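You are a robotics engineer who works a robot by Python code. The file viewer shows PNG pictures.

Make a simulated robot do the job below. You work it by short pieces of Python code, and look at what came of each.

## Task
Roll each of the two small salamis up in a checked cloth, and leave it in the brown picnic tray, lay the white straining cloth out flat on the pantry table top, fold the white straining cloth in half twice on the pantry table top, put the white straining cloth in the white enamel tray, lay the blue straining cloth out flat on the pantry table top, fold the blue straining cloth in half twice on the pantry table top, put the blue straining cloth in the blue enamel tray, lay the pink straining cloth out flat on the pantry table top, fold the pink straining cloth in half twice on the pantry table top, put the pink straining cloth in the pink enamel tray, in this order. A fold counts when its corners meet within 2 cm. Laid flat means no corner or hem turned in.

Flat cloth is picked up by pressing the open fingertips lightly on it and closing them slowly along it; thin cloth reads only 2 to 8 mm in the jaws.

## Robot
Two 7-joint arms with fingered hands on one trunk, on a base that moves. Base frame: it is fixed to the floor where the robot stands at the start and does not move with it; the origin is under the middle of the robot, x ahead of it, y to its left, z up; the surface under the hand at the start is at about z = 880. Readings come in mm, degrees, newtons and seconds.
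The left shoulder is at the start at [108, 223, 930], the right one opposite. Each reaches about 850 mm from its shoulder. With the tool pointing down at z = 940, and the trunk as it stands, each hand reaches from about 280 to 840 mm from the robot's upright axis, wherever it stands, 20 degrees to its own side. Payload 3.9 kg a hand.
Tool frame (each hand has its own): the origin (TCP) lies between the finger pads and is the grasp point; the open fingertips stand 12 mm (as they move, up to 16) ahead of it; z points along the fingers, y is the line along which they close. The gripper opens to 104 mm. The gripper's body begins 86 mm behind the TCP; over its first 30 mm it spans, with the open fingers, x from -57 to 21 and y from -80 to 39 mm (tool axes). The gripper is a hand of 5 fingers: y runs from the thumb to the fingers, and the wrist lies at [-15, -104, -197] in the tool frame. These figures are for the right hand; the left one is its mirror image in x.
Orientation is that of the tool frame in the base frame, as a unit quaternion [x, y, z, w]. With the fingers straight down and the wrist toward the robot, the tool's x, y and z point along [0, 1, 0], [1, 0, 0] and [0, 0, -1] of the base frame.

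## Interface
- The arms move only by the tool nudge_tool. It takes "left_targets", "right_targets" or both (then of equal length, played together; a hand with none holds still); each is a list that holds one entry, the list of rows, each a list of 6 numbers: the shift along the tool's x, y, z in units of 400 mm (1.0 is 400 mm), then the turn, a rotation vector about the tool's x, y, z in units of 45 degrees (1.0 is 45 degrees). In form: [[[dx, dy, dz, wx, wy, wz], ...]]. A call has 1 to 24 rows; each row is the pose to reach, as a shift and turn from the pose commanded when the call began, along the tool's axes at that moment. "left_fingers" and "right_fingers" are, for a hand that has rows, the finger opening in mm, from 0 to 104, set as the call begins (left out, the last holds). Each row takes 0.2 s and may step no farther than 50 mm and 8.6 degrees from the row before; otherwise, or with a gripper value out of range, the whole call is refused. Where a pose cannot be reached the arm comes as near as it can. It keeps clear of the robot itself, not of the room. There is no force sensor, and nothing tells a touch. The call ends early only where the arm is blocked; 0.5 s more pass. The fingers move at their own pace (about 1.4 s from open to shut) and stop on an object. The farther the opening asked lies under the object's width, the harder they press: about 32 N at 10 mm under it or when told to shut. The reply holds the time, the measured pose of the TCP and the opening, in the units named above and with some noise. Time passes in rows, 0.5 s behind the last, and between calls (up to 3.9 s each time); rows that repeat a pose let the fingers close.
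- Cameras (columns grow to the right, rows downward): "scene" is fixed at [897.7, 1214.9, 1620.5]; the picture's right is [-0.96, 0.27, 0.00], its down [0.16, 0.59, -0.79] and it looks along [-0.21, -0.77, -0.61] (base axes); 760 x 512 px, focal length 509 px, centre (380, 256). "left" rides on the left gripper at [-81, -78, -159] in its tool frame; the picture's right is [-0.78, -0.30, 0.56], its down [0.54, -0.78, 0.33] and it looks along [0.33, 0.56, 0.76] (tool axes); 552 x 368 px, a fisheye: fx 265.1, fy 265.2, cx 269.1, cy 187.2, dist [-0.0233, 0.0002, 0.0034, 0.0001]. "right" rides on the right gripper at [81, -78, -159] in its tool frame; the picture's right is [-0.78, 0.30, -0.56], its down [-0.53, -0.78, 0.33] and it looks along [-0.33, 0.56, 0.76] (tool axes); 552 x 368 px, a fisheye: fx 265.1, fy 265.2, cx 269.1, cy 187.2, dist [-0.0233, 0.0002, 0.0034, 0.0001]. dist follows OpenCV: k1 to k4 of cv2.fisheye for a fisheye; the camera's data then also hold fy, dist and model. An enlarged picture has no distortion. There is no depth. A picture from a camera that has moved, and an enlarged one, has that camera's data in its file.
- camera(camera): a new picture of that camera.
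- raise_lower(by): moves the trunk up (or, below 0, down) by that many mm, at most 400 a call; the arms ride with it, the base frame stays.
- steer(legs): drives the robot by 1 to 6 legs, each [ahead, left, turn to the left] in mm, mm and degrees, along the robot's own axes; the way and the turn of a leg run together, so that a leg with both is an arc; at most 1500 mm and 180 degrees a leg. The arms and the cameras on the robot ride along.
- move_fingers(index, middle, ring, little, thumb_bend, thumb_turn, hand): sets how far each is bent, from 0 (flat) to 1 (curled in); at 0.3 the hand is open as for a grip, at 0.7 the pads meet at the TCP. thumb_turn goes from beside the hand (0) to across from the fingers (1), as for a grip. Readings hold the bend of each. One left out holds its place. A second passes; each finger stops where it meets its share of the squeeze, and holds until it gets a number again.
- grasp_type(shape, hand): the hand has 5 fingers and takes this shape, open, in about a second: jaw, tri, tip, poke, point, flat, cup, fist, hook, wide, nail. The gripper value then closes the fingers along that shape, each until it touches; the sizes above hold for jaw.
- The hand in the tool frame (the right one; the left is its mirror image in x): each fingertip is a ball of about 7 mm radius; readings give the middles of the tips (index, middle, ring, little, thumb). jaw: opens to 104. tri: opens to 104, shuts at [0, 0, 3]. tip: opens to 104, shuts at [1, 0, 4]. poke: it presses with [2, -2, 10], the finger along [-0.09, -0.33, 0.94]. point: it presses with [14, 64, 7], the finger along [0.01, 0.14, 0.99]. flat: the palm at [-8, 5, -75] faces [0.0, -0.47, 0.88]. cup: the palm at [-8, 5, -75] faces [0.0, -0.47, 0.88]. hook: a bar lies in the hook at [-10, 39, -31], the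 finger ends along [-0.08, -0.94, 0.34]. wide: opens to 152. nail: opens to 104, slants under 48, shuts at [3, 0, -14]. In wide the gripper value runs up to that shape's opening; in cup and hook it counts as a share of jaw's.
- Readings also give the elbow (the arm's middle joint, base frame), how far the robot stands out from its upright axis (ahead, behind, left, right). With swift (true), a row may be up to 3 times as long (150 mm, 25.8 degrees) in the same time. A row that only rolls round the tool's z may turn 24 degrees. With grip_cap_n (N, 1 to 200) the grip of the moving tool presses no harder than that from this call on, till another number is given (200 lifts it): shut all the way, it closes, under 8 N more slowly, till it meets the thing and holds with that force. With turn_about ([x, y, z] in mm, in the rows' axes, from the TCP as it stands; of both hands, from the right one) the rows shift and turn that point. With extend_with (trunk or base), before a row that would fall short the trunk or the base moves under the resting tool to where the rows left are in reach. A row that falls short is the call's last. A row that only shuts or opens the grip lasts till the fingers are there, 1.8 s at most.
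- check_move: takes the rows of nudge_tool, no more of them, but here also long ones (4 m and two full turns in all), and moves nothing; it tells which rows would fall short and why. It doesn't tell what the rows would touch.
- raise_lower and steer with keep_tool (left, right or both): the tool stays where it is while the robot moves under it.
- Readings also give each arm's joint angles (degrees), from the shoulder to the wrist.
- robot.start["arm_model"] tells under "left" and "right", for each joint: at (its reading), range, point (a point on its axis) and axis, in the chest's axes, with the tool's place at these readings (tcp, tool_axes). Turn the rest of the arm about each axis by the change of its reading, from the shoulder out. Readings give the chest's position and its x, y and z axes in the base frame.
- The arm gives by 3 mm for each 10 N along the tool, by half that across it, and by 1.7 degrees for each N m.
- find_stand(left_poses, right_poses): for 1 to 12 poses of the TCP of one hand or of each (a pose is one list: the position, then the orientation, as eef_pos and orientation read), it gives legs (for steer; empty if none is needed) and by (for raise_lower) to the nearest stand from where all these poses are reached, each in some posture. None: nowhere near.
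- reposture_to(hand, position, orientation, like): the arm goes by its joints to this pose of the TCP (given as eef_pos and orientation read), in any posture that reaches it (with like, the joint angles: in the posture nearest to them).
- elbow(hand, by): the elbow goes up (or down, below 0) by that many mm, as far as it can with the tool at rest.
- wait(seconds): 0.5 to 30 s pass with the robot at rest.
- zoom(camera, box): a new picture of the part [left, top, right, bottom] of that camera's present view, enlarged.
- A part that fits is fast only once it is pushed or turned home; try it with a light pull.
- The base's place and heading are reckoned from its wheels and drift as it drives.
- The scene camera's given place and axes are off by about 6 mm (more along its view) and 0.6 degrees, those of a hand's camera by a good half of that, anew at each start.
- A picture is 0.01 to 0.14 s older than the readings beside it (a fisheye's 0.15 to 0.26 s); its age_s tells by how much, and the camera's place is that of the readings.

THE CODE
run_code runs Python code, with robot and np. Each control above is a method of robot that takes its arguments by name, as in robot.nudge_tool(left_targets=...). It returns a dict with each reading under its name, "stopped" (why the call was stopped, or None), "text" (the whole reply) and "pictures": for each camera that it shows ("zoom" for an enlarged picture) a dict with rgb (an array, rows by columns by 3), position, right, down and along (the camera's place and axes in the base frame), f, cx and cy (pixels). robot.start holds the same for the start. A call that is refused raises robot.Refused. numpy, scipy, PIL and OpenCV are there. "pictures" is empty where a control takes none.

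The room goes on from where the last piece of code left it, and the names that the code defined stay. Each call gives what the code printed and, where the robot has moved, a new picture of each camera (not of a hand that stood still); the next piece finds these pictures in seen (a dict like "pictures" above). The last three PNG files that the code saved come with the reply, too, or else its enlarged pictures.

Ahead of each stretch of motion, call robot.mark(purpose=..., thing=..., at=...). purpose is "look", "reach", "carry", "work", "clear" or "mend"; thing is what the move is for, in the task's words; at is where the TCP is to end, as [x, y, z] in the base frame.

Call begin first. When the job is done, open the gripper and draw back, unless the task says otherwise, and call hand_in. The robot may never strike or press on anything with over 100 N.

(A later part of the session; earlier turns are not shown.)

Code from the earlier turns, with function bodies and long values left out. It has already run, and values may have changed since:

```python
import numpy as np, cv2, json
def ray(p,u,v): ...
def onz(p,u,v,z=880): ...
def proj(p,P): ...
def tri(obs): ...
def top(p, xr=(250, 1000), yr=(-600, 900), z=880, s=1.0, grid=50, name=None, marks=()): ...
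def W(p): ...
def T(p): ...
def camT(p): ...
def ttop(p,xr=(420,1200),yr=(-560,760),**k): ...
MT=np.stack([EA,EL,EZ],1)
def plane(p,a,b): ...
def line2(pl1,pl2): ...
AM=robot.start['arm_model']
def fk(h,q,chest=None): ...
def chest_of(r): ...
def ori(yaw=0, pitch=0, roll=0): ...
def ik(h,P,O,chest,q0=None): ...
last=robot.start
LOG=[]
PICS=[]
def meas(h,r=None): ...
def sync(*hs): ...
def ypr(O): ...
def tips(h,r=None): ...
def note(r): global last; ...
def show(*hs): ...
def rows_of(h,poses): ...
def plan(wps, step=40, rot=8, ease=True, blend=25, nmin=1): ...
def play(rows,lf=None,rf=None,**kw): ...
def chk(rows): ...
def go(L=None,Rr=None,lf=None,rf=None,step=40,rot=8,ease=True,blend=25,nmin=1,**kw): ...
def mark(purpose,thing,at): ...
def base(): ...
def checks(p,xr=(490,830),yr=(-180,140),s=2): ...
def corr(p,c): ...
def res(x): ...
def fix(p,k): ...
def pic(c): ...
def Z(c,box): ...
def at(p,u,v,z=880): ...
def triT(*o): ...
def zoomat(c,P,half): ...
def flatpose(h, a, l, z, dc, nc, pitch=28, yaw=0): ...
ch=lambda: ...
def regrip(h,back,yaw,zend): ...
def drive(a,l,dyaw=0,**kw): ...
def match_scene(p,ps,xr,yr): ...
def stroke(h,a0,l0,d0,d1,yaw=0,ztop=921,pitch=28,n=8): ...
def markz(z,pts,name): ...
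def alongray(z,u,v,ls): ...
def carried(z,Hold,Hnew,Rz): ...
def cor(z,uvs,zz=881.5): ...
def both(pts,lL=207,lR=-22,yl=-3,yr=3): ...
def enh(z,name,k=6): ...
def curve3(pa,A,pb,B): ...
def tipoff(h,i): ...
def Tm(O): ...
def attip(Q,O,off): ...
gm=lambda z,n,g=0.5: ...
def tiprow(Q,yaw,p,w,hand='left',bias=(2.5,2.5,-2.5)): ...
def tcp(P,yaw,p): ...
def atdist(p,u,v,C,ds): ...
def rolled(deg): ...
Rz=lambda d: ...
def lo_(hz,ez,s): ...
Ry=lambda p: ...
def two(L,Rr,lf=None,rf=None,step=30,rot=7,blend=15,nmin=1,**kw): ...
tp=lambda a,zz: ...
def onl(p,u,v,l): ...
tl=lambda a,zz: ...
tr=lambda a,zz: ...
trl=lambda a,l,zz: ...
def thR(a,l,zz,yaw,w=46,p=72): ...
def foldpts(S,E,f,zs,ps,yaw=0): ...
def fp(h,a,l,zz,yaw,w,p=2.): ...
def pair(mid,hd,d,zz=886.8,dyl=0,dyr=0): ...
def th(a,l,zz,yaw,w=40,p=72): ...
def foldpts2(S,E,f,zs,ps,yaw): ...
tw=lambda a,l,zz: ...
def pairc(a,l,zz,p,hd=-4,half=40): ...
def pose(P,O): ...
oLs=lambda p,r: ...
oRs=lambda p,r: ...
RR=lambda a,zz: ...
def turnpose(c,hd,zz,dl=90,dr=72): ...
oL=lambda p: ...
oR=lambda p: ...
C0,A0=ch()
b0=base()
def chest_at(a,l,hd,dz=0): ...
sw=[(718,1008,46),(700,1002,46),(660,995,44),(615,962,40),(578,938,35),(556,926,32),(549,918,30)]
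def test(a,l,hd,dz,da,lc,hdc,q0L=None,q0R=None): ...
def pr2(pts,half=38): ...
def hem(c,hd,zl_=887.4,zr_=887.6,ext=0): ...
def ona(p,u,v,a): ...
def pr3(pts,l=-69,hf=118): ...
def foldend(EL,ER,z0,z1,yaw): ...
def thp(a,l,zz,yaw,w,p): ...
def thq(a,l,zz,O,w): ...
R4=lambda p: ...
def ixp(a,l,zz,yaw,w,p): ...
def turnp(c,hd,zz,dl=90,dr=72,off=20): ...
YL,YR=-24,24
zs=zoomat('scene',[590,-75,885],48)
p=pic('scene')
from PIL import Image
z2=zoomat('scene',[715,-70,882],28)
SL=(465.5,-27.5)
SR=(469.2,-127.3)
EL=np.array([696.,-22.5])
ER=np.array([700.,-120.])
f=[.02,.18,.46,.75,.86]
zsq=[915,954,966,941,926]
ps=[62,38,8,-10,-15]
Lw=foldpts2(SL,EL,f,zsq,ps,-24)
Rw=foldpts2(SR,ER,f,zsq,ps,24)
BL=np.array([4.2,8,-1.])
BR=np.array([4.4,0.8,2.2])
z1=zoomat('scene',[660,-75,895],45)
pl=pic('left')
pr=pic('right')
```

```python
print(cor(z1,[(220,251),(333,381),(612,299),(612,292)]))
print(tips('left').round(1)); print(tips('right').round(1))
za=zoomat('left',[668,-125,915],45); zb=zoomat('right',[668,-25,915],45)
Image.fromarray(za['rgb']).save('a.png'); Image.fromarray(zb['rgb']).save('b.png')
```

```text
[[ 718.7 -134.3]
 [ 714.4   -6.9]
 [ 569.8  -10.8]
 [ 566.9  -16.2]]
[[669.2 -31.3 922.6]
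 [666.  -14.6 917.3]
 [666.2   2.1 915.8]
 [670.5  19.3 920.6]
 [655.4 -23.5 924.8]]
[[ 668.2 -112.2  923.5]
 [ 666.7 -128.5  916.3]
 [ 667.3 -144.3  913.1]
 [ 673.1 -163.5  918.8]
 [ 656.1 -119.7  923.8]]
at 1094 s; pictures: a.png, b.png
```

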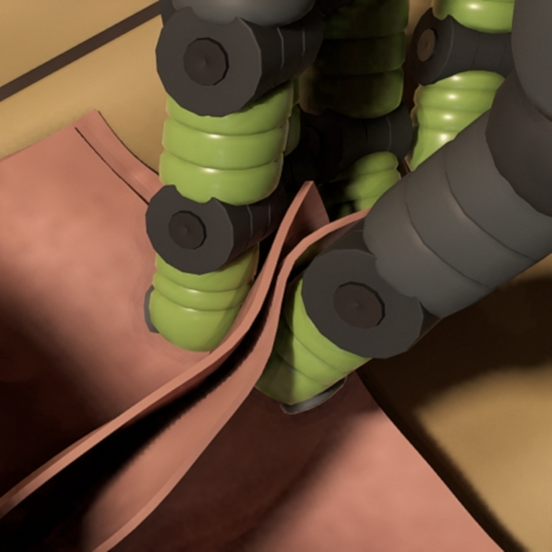

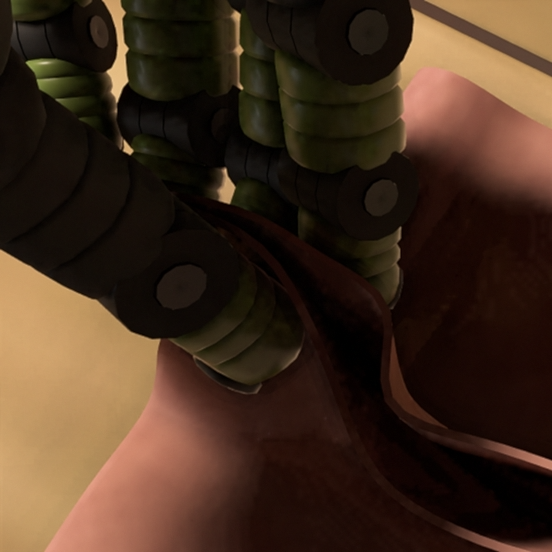

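```python
for a_ in (660,664,668): print(a_, ona(za,308,182,a_).round(1), ona(za,365,212,a_-3).round(1))
print(cor(za,[(96,110),(77,129)]), cor(zb,[(425,70)]))
zc=zoomat('right',[665,-130,925],35); Image.fromarray(zc['rgb']).save('a.png')
zd=zoomat('left',[665,-20,925],35); Image.fromarray(zd['rgb']).save('b.png')
```

```text
660 [ 660.  -103.6  987.8] [ 657.  -114.   974.6]
664 [ 664.  -112.6  971.6] [ 661.  -125.3  954.9]
668 [ 668.  -121.5  955.3] [ 665.  -136.5  935.2]
[[ 719.6 -137.2]
 [ 718.  -131.8]] [[722.2  -4.1]]
at 1094 s; pictures: a.png, b.png
```

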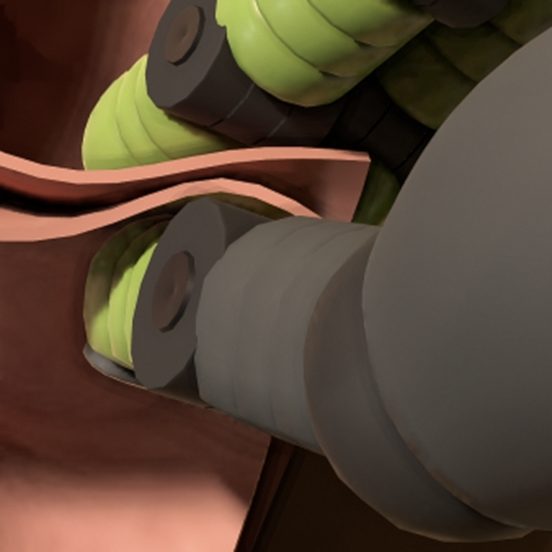

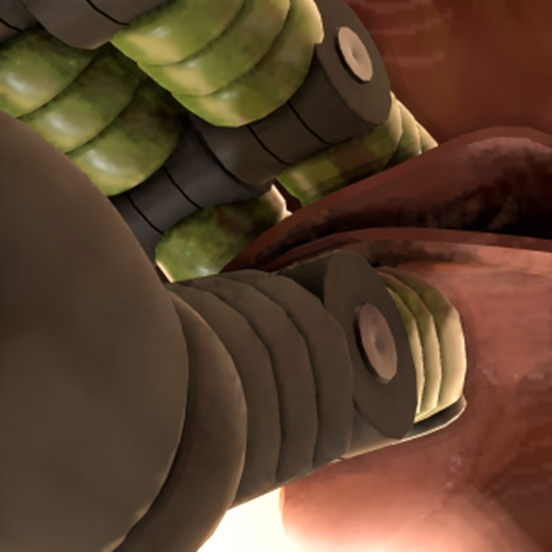

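```python
print(triT((za,308,182),(zc,368,155)))
```

```text
(array([ 674.7, -132.8,  935.2]), [1.7, 1.7])
at 1094 s; pictures: none, as the robot has not moved
```

```python
OLf,ORf=foldend(EL,ER,0,0,24)
BL=np.array([5,7.5,-0.8]); BR=np.array([4.1,1.2,1.8])
EL=np.array([696.,-23.]); ER=np.array([699.5,-120.5])
Lw=[((EL[0]-10,EL[1],912),OLf(-17)),((EL[0],EL[1],907),OLf(-18))]
Rw=[((ER[0]-10,ER[1],912),ORf(-17)),((ER[0],ER[1],907),ORf(-18))]
mark('work','pink straining cloth (second fold)',Lw[-1][0])
two(Lw,Rw,step=14,blend=5)
show()
z1=zoomat('scene',[660,-75,895],45)
za=zoomat('left',[700,-125,900],45); zb=zoomat('right',[700,-25,900],45)
Image.fromarray(z1['rgb']).save('a.png')
Image.fromarray(np.hstack([za['rgb'],zb['rgb']])).save('b.png')
```

```text
left P [695.4 -23.9 905.4] ypr [ -0.7 -18.3 -22.8] err [ 4.4  6.6 -2.4] w 0.0 elb [ 405.  247. 1103.] q [69, 23, -69, 66, 73, -63, 40]
right P [ 700.  -121.4  907.1] ypr [ -0.2 -18.2  24.2] err [4.6 0.3 1.9] w 0.0 elb [ 427. -412. 1158.] q [81, 22, -93, 64, 89, -50, 45]
at 1096 s; pictures: scene, right, left, a.png, b.png
```

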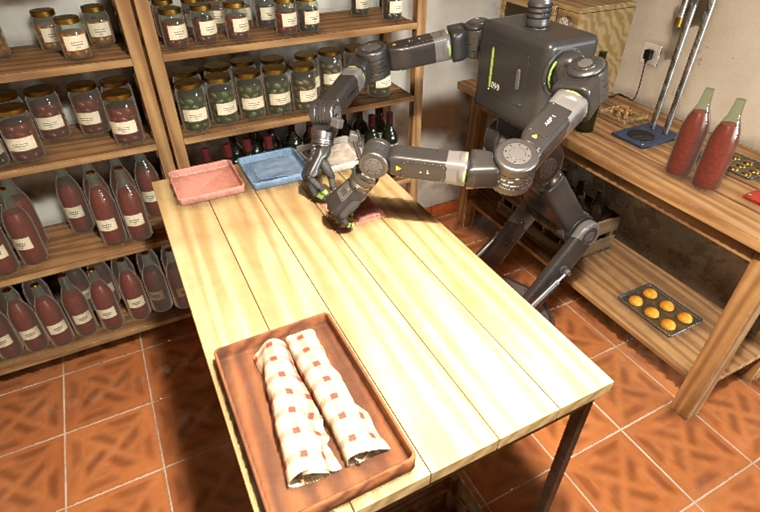

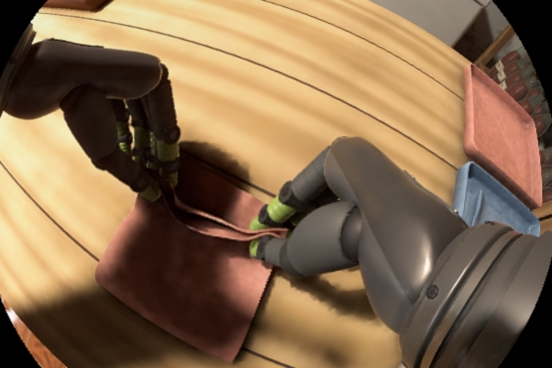

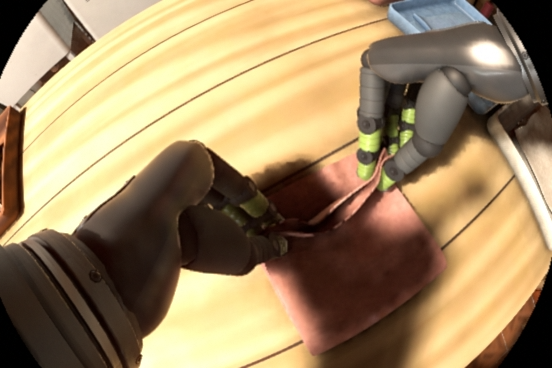

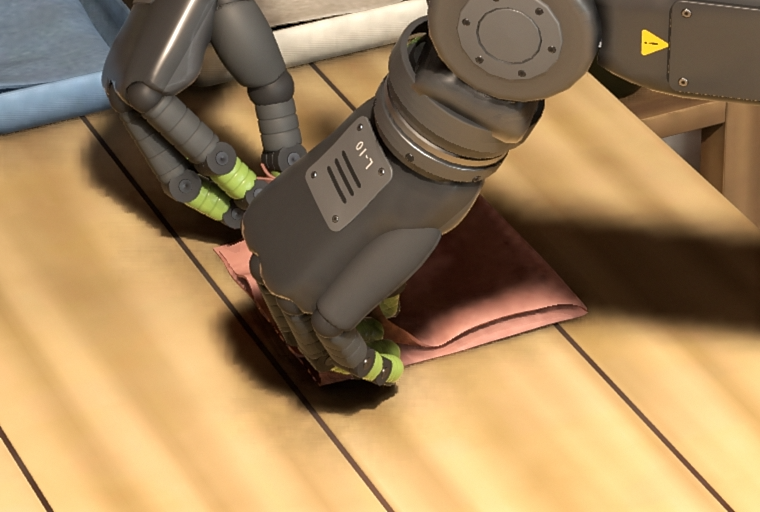

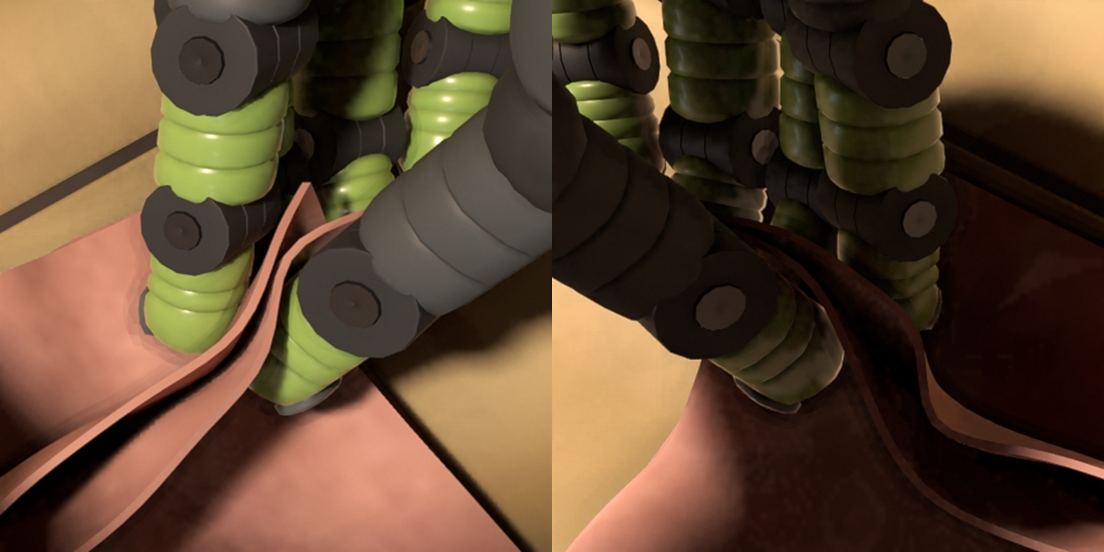

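```python
print(cor(z1,[(215,247),(587,312),(320,385)]))
mark('clear','pink straining cloth',Lw[-1][0])
Lw=[((EL[0]+2,EL[1],906),OLf(-17))]; Rw=[((ER[0]+2,ER[1],906),ORf(-17))]
two(Lw,Rw,lf=24,rf=24,nmin=3)
show()
z1=zoomat('scene',[660,-75,895],45)
za=zoomat('left',[700,-125,900],45); zb=zoomat('right',[700,-25,900],45)
Image.fromarray(z1['rgb']).save('a.png')
Image.fromarray(np.hstack([za['rgb'],zb['rgb']])).save('b.png')
```

```text
[[ 719.5 -138.8]
 [ 585.5   -6.1]
 [ 720.9   -6.6]]
left P [697.  -22.8 905.1] ypr [ -1.  -17.3 -22.9] err [ 4.   7.7 -1.7] w 25.6 elb [ 404.  250. 1100.] q [69, 24, -69, 66, 72, -62, 40]
right P [ 701.9 -120.   905.2] ypr [  0.3 -16.8  24.2] err [4.5 1.7 1. ] w 22.8 elb [ 425. -412. 1155.] q [81, 22, -93, 64, 88, -49, 46]
at 1098 s; pictures: scene, right, left, a.png, b.png
```

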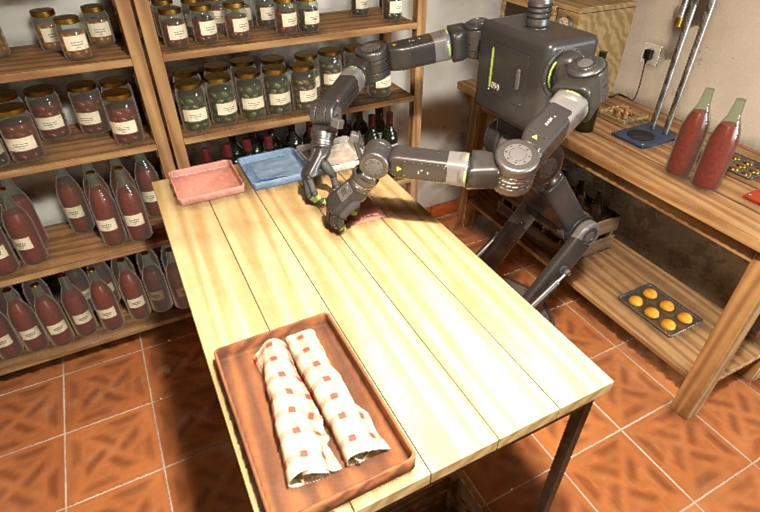

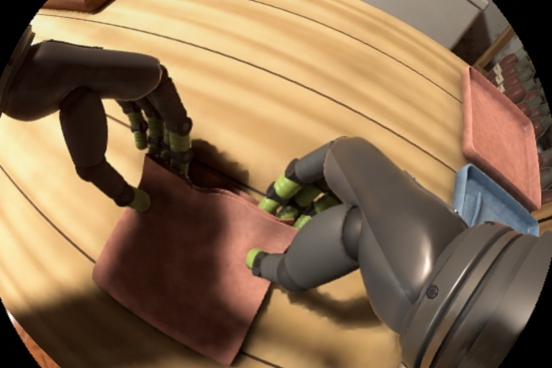

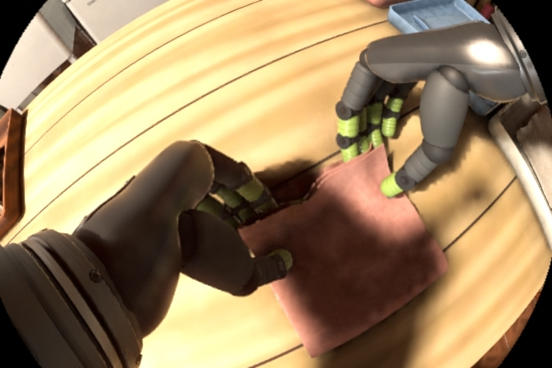

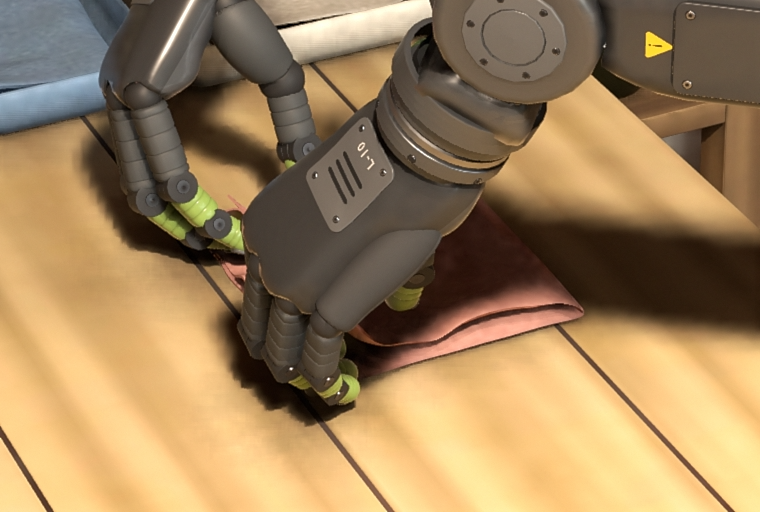

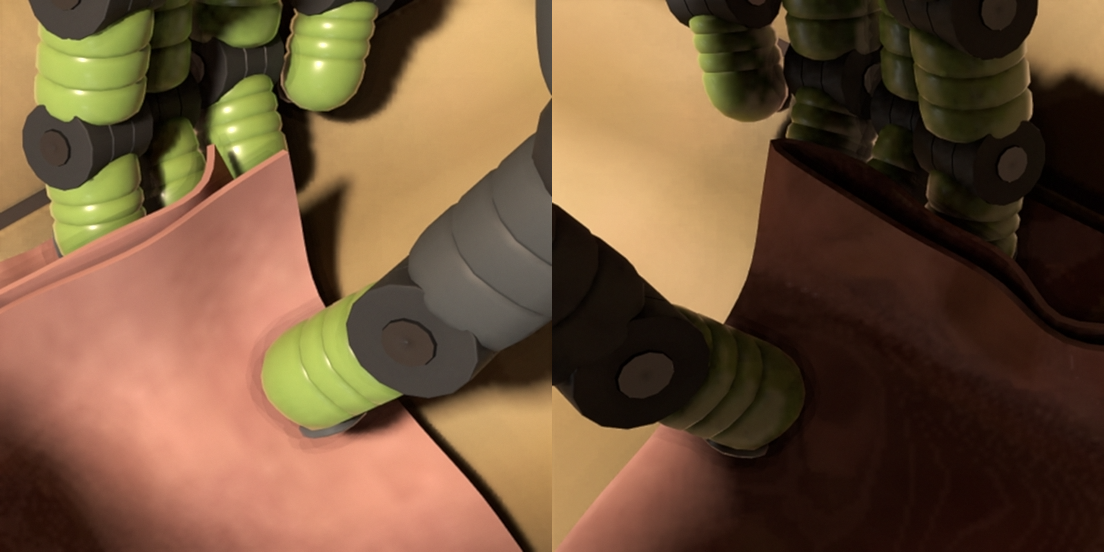

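```python
Lw=[((EL[0]+16,EL[1],904.5),OLf(-13)),((EL[0]+49,EL[1],903),OLf(-3)),((EL[0]+56,EL[1]+4,935),OLf(4)),((EL[0]+48,EL[1]+10,965),OLf(8))]
Rw=[((ER[0]+16,ER[1],904.5),ORf(-13)),((ER[0]+49,ER[1],903),ORf(-3)),((ER[0]+56,ER[1]-4,935),ORf(4)),((ER[0]+48,ER[1]-10,965),ORf(8))]
mark('clear','pink straining cloth',Lw[-1][0])
two(Lw,Rw,step=16,blend=5)
show()
z1=zoomat('scene',[660,-75,885],35)
za=zoomat('left',[715,-125,885],45); zb=zoomat('right',[715,-25,885],45)
Image.fromarray(z1['rgb']).save('a.png')
Image.fromarray(np.hstack([za['rgb'],zb['rgb']])).save('b.png')
```

```text
left P [741.7 -14.9 965.2] ypr [-11.3   9.4 -20.4] err [ 2.7  5.6 -0.6] w 25.6 elb [ 393.  282. 1107.] q [69, 30, -69, 78, 54, -47, 47]
right P [ 747.8 -132.1  967.1] ypr [10.9 10.  21.4] err [ 4.4 -0.4  3.9] w 22.8 elb [ 416. -449. 1175.] q [84, 28, -95, 76, 59, -35, 64]
at 1100 s; pictures: scene, right, left, a.png, b.png
```

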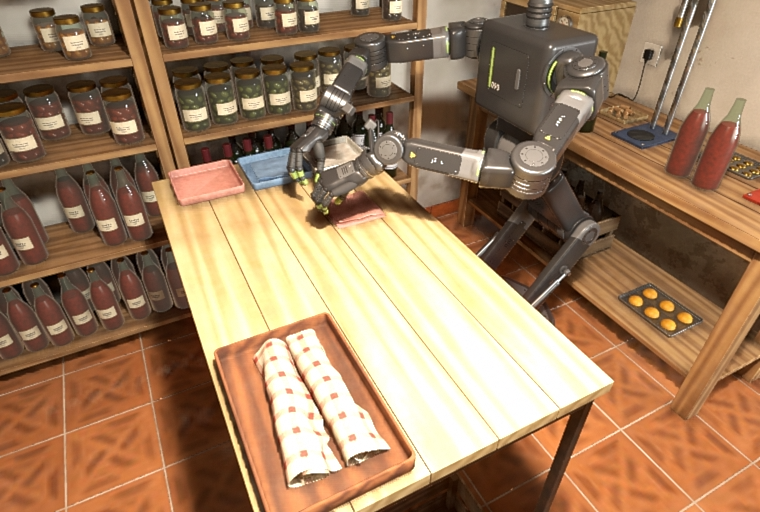

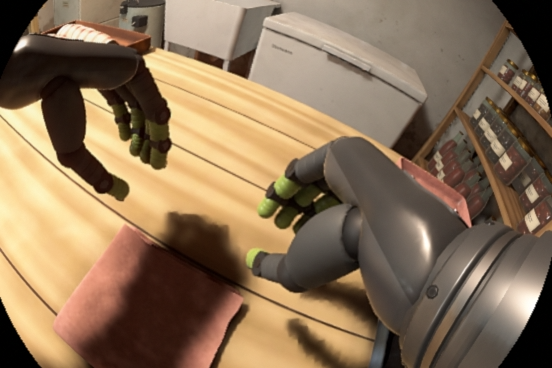

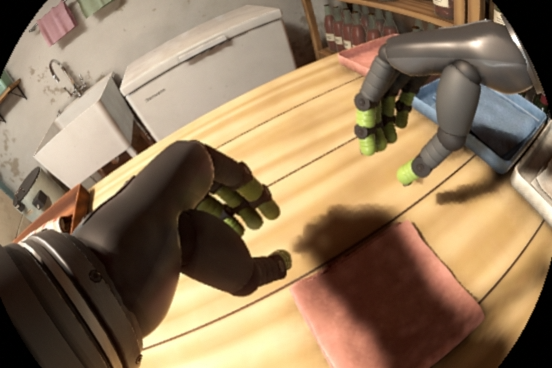

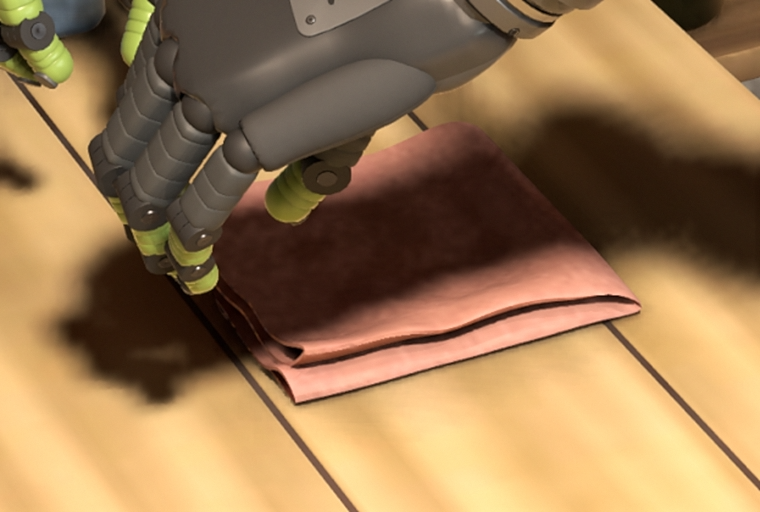

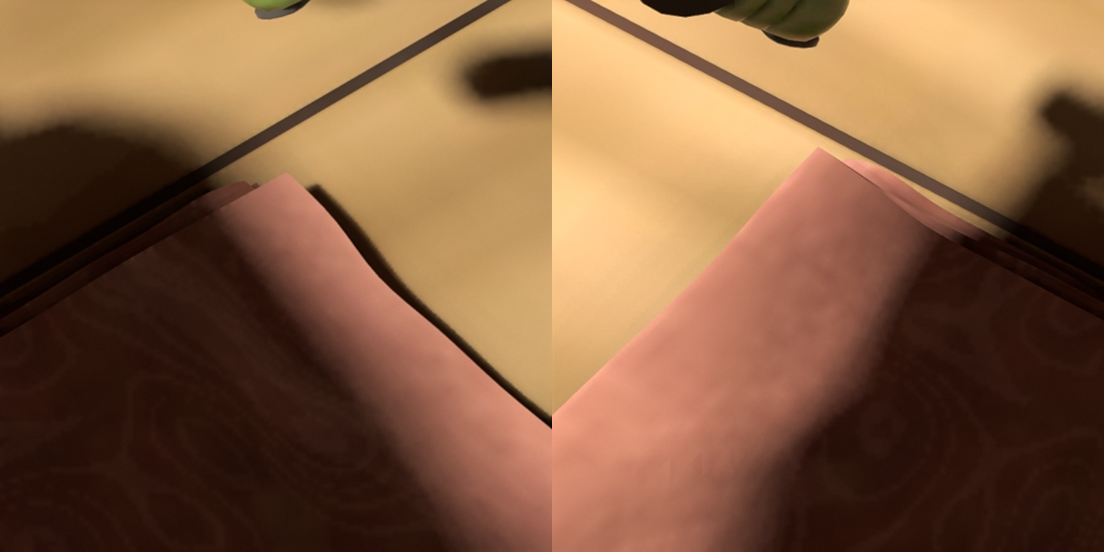

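```python
za=zoomat('left',[716,-135,888],18); zb=zoomat('right',[716,-135,888],24)
from PIL import ImageEnhance
def br(a,g=0.6): return (255*(a/255.)**g).astype(np.uint8)
Image.fromarray(np.hstack([br(za['rgb']),br(zb['rgb'])])).save('b.png')
zc=zoomat('right',[716,-8,888],20); zd=zoomat('scene',[716,-8,888],12)
Image.fromarray(br(zc['rgb'])).save('a.png'); Image.fromarray(br(zd['rgb'])).save('c.png')
```

```text
at 1100 s; pictures: b.png, a.png, c.png
```

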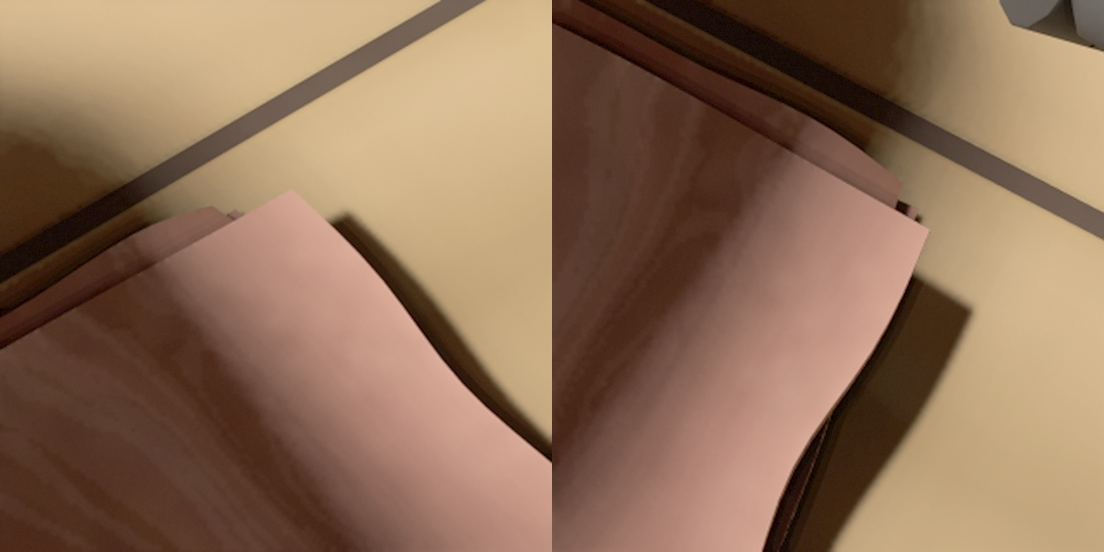

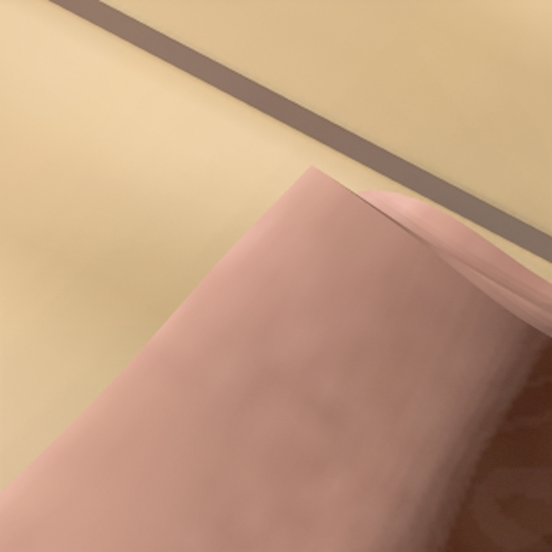

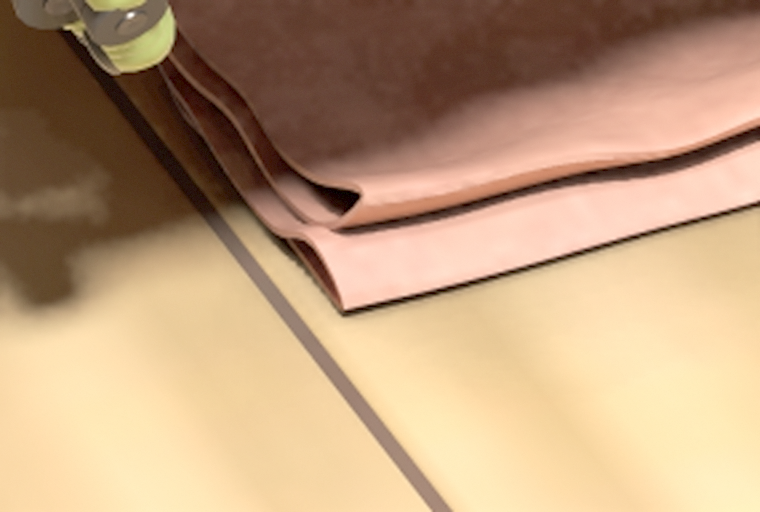

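```python
print('top',triT((za,292,190),(zb,376,230)))
print('2nd',triT((za,212,207),(zb,348,185)))
print('low',triT((za,236,211),(zb,365,208)), cor(za,[(236,211)],882.5), cor(zb,[(365,208)],882.5))
print('loop top',triT((zc,312,167),(zd,360,193)),'loop low',cor(zd,[(345,311)],882))
```

```text
top (array([ 721.1, -142.3,  892.6]), [0.6, 0.6])
2nd (array([ 726.9, -137.7,  884.6]), [0.6, 0.6])
low (array([ 726.2, -140.7,  882.1]), [0.8, 0.8]) [[ 725.2 -140.4]] [[ 726.8 -140.7]]
loop top (array([720.3,  -7.6, 901.7]), [1.3, 1.3]) loop low [[724.   -4.4]]
at 1100 s; pictures: none, as the robot has not moved
```

```python
print({k:v for k,v in last.items() if k not in ('pictures','text')})
c=ch(); print(c, C0,b0)
for h in ('left','right'):
    p,o,pts,_=fk(h,last[h+'_joint angles'],c); print(h,np.round(pts).tolist(), AM[h]['range'])
print(MT)
```

```text
{'stopped': None, 't': 1100.3, 'left_eef_pos': [729.8, 133.3, 965.2], 'left_orientation': [0.682, 0.705, -0.067, 0.182], 'left_gripper_width': 25.6, 'left_shape': 'jaw', 'left_bend': [0.61, 0.61, 0.61, 0.61, 0.6, 1.0], 'left_fingertips': [[-5.9, 18.3, 4.3], [11.0, 18.6, 3.9], [28.7, 19.1, -0.3], [43.1, 21.7, -11.9], [-0.3, -20.6, 3.2]], 'left_joint angles': [69.1, 30.0, -69.2, 78.5, 54.5, -46.9, 46.8], 'left_elbow': [328.7, 354.2, 1107.3], 'right_eef_pos': [759.1, 19.6, 967.1], 'right_orientation': [0.558, 0.804, 0.174, -0.106], 'right_gripper_width': 22.8, 'right_shape': 'jaw', 'right_bend': [0.61, 0.6, 0.61, 0.61, 0.62, 1.0], 'right_fingertips': [[5.6, 18.5, 3.7], [-11.1, 19.9, 3.6], [-27.5, 19.7, -0.3], [-41.8, 22.4, -12.0], [0.2, -20.0, 2.6]], 'right_joint angles': [84.4, 28.1, -94.9, 76.5, 59.1, -34.9, 63.7], 'right_elbow': [496.9, -357.5, 1175.4], "left joints allow a turn about the tool's z of": [80.0, -100.0], "right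 joints allow a turn about the tool's z of": [100.0, -10.0], 'trunk travel left (down, up)': [-325.0, 66.0], 'robot x, y, heading': [115.6, -67.4, 11.6], 'stands out': [702.0, 351.0, 449.0, 430.0], 'chest position': [97.5, -71.0, 1211.0], 'chest axes': [[0.979, 0.2028, -0.0198], [-0.2028, 0.9792, -0.0001], [0.0193, 0.0041, 0.9998]]}
(array([  81.38753536,  -89.01302763, 1211.        ]), array([[ 0.9997781 , -0.00350765,  0.01972996],
       [ 0.00354752,  0.99997409,  0.00016989],
       [-0.0198    , -0.0001    ,  0.9998    ]])) [  76.53358225  -74.24891103 1212.        ] [103.8 -71.4   0.2]
left [[118.0, 64.0, 1210.0], [118.0, 134.0, 1210.0], [197.0, 183.0, 1179.0], [392.0, 282.0, 1108.0], [475.0, 228.0, 1109.0], [623.0, 86.0, 1127.0], [659.0, 66.0, 1092.0]] [[-66.0, 170.0], [-23.0, 147.0], [-147.0, 147.0], [2.0, 144.0], [-164.0, 164.0], [-115.0, 115.0], [-172.0, 172.0]]
right [[120.0, -243.0, 1210.0], [120.0, -313.0, 1210.0], [206.0, -359.0, 1200.0], [417.0, -448.0, 1174.0], [494.0, -389.0, 1158.0], [627.0, -235.0, 1125.0], [664.0, -214.0, 1090.0]] [[-66.0, 170.0], [-23.0, 147.0], [-147.0, 147.0], [2.0, 144.0], [-164.0, 164.0], [-115.0, 115.0], [-172.0, 172.0]]
[[ 0.9799247  -0.19936793  0.        ]
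 [ 0.19936793  0.9799247   0.        ]
 [ 0.          0.          1.        ]]
at 1100 s; pictures: none, as the robot has not moved
```

```python
YL,YR=-28,28
qL=[70,10,-70,50,-90,0,100]; 
print(last['left_joint angles'])
for a,l,hd,dz in [(240,-200,0,0),(240,-250,0,-80),(240,-280,0,-80),(240,-250,-6,-80),(240,-300,0,0),(240,-300,0,-120),(225,-280,-3,-100)]:
    test(a,l,hd,dz,394,-388,-2)
```

```text
[69.1, 30.0, -69.2, 78.5, 54.5, -46.9, 46.8]
(240, -200, 0, 0)
   109/56 qL4 7 qR4 7 elR [ 568. -466. 1137.]
   60/11 qL4 7 qR4 7 elR [ 564. -480. 1128.]
   6/0 qL4 7 qR4 51 elR [ 513. -599. 1115.]
   0/0 qL4 28 qR4 59 elR [ 502. -618. 1123.]
(240, -250, 0, -80)
   80/40 qL4 7 qR4 7 elR [ 576. -497. 1093.]
   29/0 qL4 7 qR4 26 elR [ 567. -557. 1097.]
   0/0 qL4 44 qR4 63 elR [ 524. -654. 1090.]
   0/0 qL4 53 qR4 70 elR [ 515. -669. 1101.]
(240, -280, 0, -80)
   72/39 qL4 7 qR4 7 elR [ 577. -513. 1093.]
   21/0 qL4 7 qR4 28 elR [ 569. -579. 1094.]
   0/0 qL4 49 qR4 64 elR [ 531. -672. 1086.]
   0/0 qL4 58 qR4 71 elR [ 523. -687. 1096.]
(240, -250, -6, -80)
   58/61 qL4 7 qR4 7 elR [ 553. -493. 1093.]
   8/13 qL4 7 qR4 7 elR [ 551. -504. 1089.]
   0/0 qL4 55 qR4 53 elR [ 515. -629. 1095.]
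   0/0 qL4 63 qR4 62 elR [ 506. -647. 1108.]
(240, -300, 0, 0)
   80/52 qL4 7 qR4 7 elR [ 570. -521. 1137.]
   31/4 qL4 7 qR4 7 elR [ 568. -531. 1127.]
   0/46 qL4 40 qR4 4 elR [ 561. -537. 1104.]
   0/60 qL4 50 qR4 4 elR [ 559. -542. 1098.]
(240, -300, 0, -120)
   64/36 qL4 7 qR4 7 elR [ 578. -524. 1071.]
   13/0 qL4 7 qR4 32 elR [ 571. -598. 1084.]
   0/0 qL4 54 qR4 67 elR [ 538. -686. 1081.]
   0/0 qL4 63 qR4 74 elR [ 529. -700. 1093.]
(225, -280, -3, -100)
   73/61 qL4 7 qR4 7 elR [ 551. -509. 1082.]
   22/12 qL4 7 qR4 7 elR [ 550. -519. 1079.]
   0/0 qL4 49 qR4 55 elR [ 520. -646. 1091.]
   0/0 qL4 58 qR4 63 elR [ 512. -664. 1102.]
at 1100 s; pictures: none, as the robot has not moved
```

```python
print({k:v for k,v in robot.start.items() if k not in ('pictures','text','arm_model')})
seenv=set()
for c_,p_,r_ in PICS:
    if 'chest position' not in r_: continue
    x,y,hd=r_['robot x, y, heading']; cp=np.array(r_['chest position']); 
    rel=Rz(-hd)@(cp-np.array([x,y,0])); key=(round(cp[2]/8),round(T([x,y,0])[0]/15),round(T([x,y,0])[1]/40))
    if key in seenv: continue
    seenv.add(key); print(r_['t'],T([x,y,0])[:2].round(),round(hd-11.5,1),rel.round(),round(np.degrees(np.arcsin(-r_['chest axes'][0][2])),1),r_['stands out'])
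```

```text
{'stopped': None, 't': 0.0, 'left_eef_pos': [466.4, 291.5, 1185.1], 'left_orientation': [0.707, 0.707, -0.001, 0.001], 'left_gripper_width': 103.6, 'left_shape': 'jaw', 'left_bend': [0.3, 0.3, 0.3, 0.3, 0.3, 0.97], 'left_fingertips': [[-6.3, 57.5, 3.7], [10.8, 58.6, 4.4], [28.4, 59.3, 0.1], [43.1, 57.1, -19.3], [-0.2, -59.5, 2.0]], 'left_joint angles': [165.3, 44.1, -79.7, 74.2, 97.0, -115.3, 32.8], 'left_elbow': [244.3, 436.6, 1134.9], 'right_eef_pos': [481.2, -137.0, 1212.2], 'right_orientation': [0.708, 0.707, -0.001, -0.001], 'right_gripper_width': 103.8, 'right_shape': 'jaw', 'right_bend': [0.3, 0.3, 0.3, 0.3, 0.3, 0.97], 'right_fingertips': [[6.0, 58.4, 2.8], [-10.7, 58.2, 4.3], [-28.1, 59.2, 0.5], [-42.2, 56.6, -19.5], [0.1, -59.0, 1.5]], 'right_joint angles': [163.9, 23.0, -75.5, 64.7, 95.7, -115.3, 45.1], 'right_elbow': [287.0, -332.5, 1182.5], 'trunk travel left (down, up)': [-75.0, 316.0], 'robot x, y, heading': [-1.7, -2.3, -0.3], 'stands out': [557.0, 452.0, 508.0, 408.0], 'chest position': [72.5, 0.2, 943.4], 'chest axes': [[0.9376, -0.0003, -0.3477], [0.0, 1.0, -0.0007], [0.3477, 0.0007, 0.9376]]}
0.0 [-2. -2.] -11.8 [ 74.   3. 943.] 20.3 [557.0, 452.0, 508.0, 408.0]
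6.5 [209.  -5.] 0.0 [ -22.   -0. 1210.] 1.1 [558.0, 351.0, 579.0, 481.0]
94.2 [239. 336.] 0.3 [ -22.    1. 1210.] 1.1 [701.0, 351.0, 445.0, 597.0]
109.4 [186. 492.] 0.5 [ -24.   -1. 1211.] 1.0 [630.0, 352.0, 497.0, 596.0]
122.8 [186. 492.] 0.5 [ -23.   -2. 1212.] 1.0 [428.0, 352.0, 527.0, 500.0]
230.3 [228.  42.] -0.1 [ -22.    3. 1211.] 1.0 [553.0, 352.0, 612.0, 491.0]
306.5 [228.  42.] -0.1 [ -22.   -1. 1212.] 1.0 [580.0, 351.0, 517.0, 495.0]
485.7 [93. 41.] 0.4 [ -24.   -2. 1210.] 1.0 [489.0, 352.0, 332.0, 618.0]
525.2 [93. 41.] 0.4 [ -25.    1. 1212.] 1.1 [573.0, 352.0, 608.0, 448.0]
701.9 [  94. -143.] -0.3 [ -26.   -1. 1211.] 1.0 [507.0, 352.0, 499.0, 516.0]
719.5 [  94. -143.] -0.2 [ -25.   -2. 1212.] 1.0 [650.0, 351.0, 280.0, 495.0]
735.9 [ 238. -120.] 0.0 [ -23.   -2. 1210.] 1.1 [617.0, 351.0, 573.0, 342.0]
755.1 [104. -71.] 0.2 [ -27.   -1. 1211.] 1.0 [544.0, 352.0, 591.0, 390.0]
796.3 [104. -71.] 0.2 [ -25.   -3. 1212.] 1.1 [685.0, 351.0, 403.0, 463.0]
882.9 [ 222. -129.] 0.3 [ -23.   -1. 1210.] 1.1 [498.0, 351.0, 512.0, 497.0]
at 1100 s; pictures: none, as the robot has not moved
```

```python
for r_ in LOG:
    if r_.get('stopped'): print(r_['t'],r_['stopped'],r_['text'][:300].replace('\n',' '))
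z1=Z('scene',[440,100,680,340]); Image.fromarray(br(z1['rgb'],0.55)).save('a.png')
```

```text
at 1100 s; pictures: a.png
```

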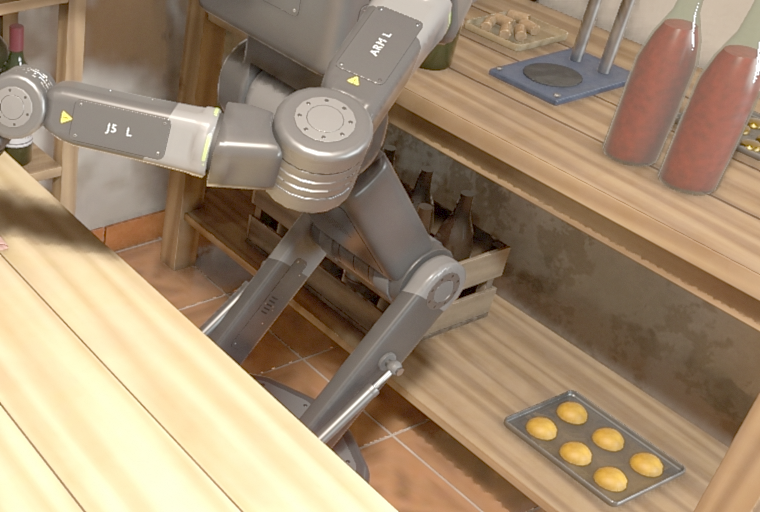

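```python
ps_=robot.start['pictures']
Image.fromarray(np.hstack([br(ps_['left']['rgb']),br(ps_['right']['rgb'])])).save('a.png')
p=pic('scene')
print(cor(p,[(612,382),(152,180),(375,163)],880))
z1=Z('scene',[500,360,680,480]); 
s0=ps_['scene']['rgb']; Image.fromarray(br(s0[60:400,400:760])).resize((1080,1020),Image.BICUBIC).save('b.png'); Image.fromarray(br(z1['rgb'])).save('c.png')
```

```text
[[ 475.4  666. ]
 [1116.5 -496.1]
 [ 476.2 -294.9]]
at 1100 s; pictures: a.png, b.png, c.png
```

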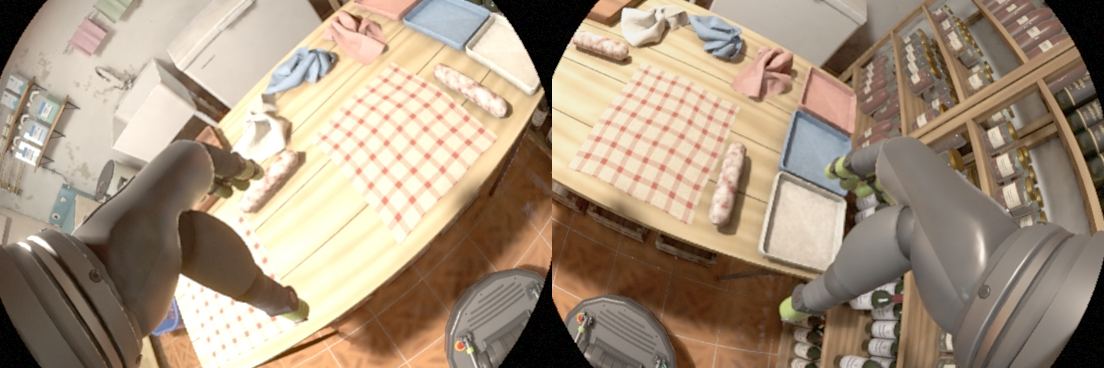

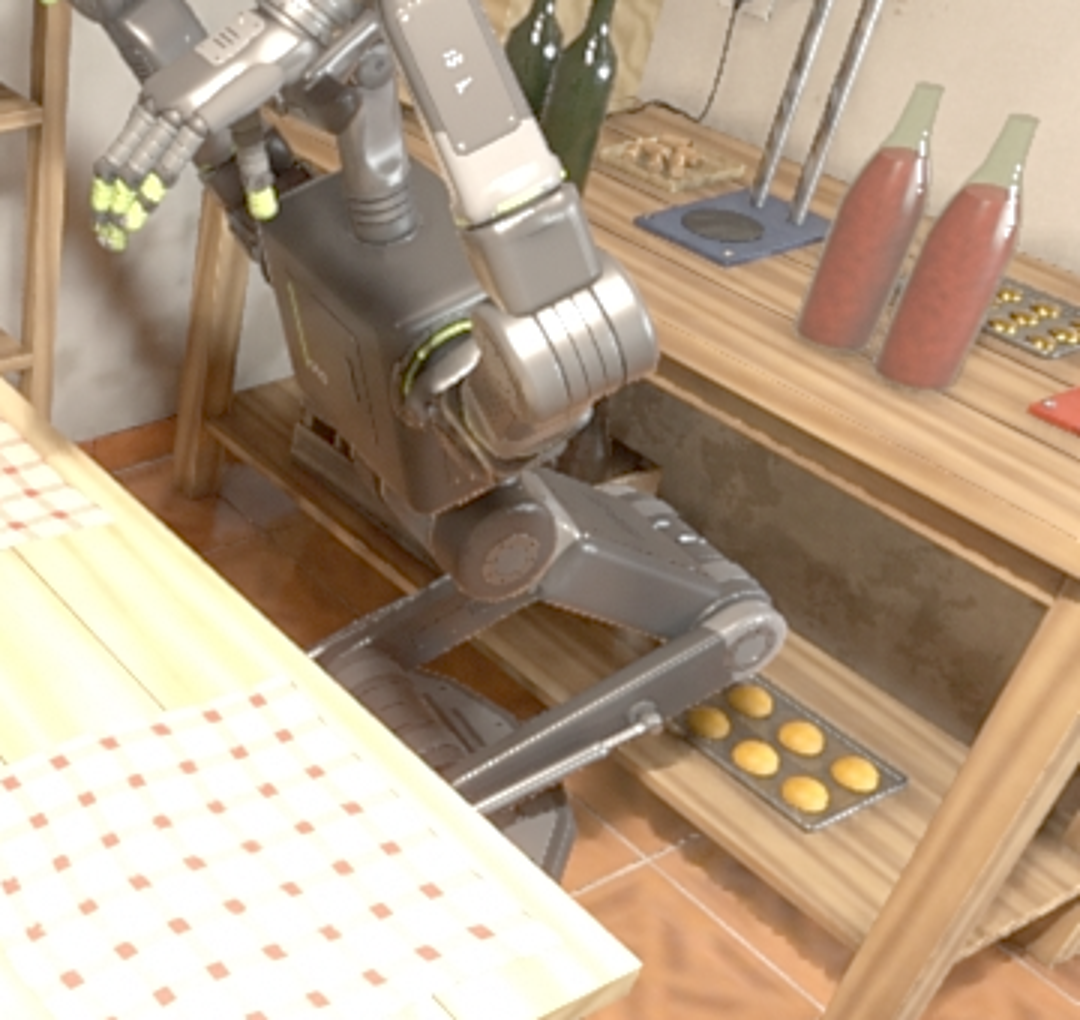

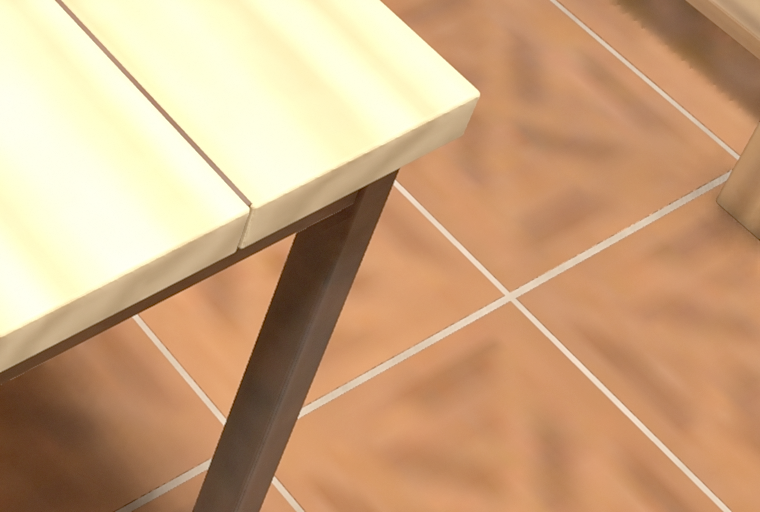

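```python
L0=fix(ps_['left'],'left'); R0_=fix(ps_['right'],'right')
Image.fromarray(br(R0_['rgb'][160:368,0:330],0.5)).resize((1320,832),Image.BICUBIC).save('a.png')
Image.fromarray(br(L0['rgb'][160:368,222:552],0.5)).resize((1320,832),Image.BICUBIC).save('b.png')
print(triT((L0,463,345),(R0_,30,318)))
```

```text
(array([115.1, 155.9, 293.2]), [4.9, 4.9])
at 1100 s; pictures: a.png, b.png
```

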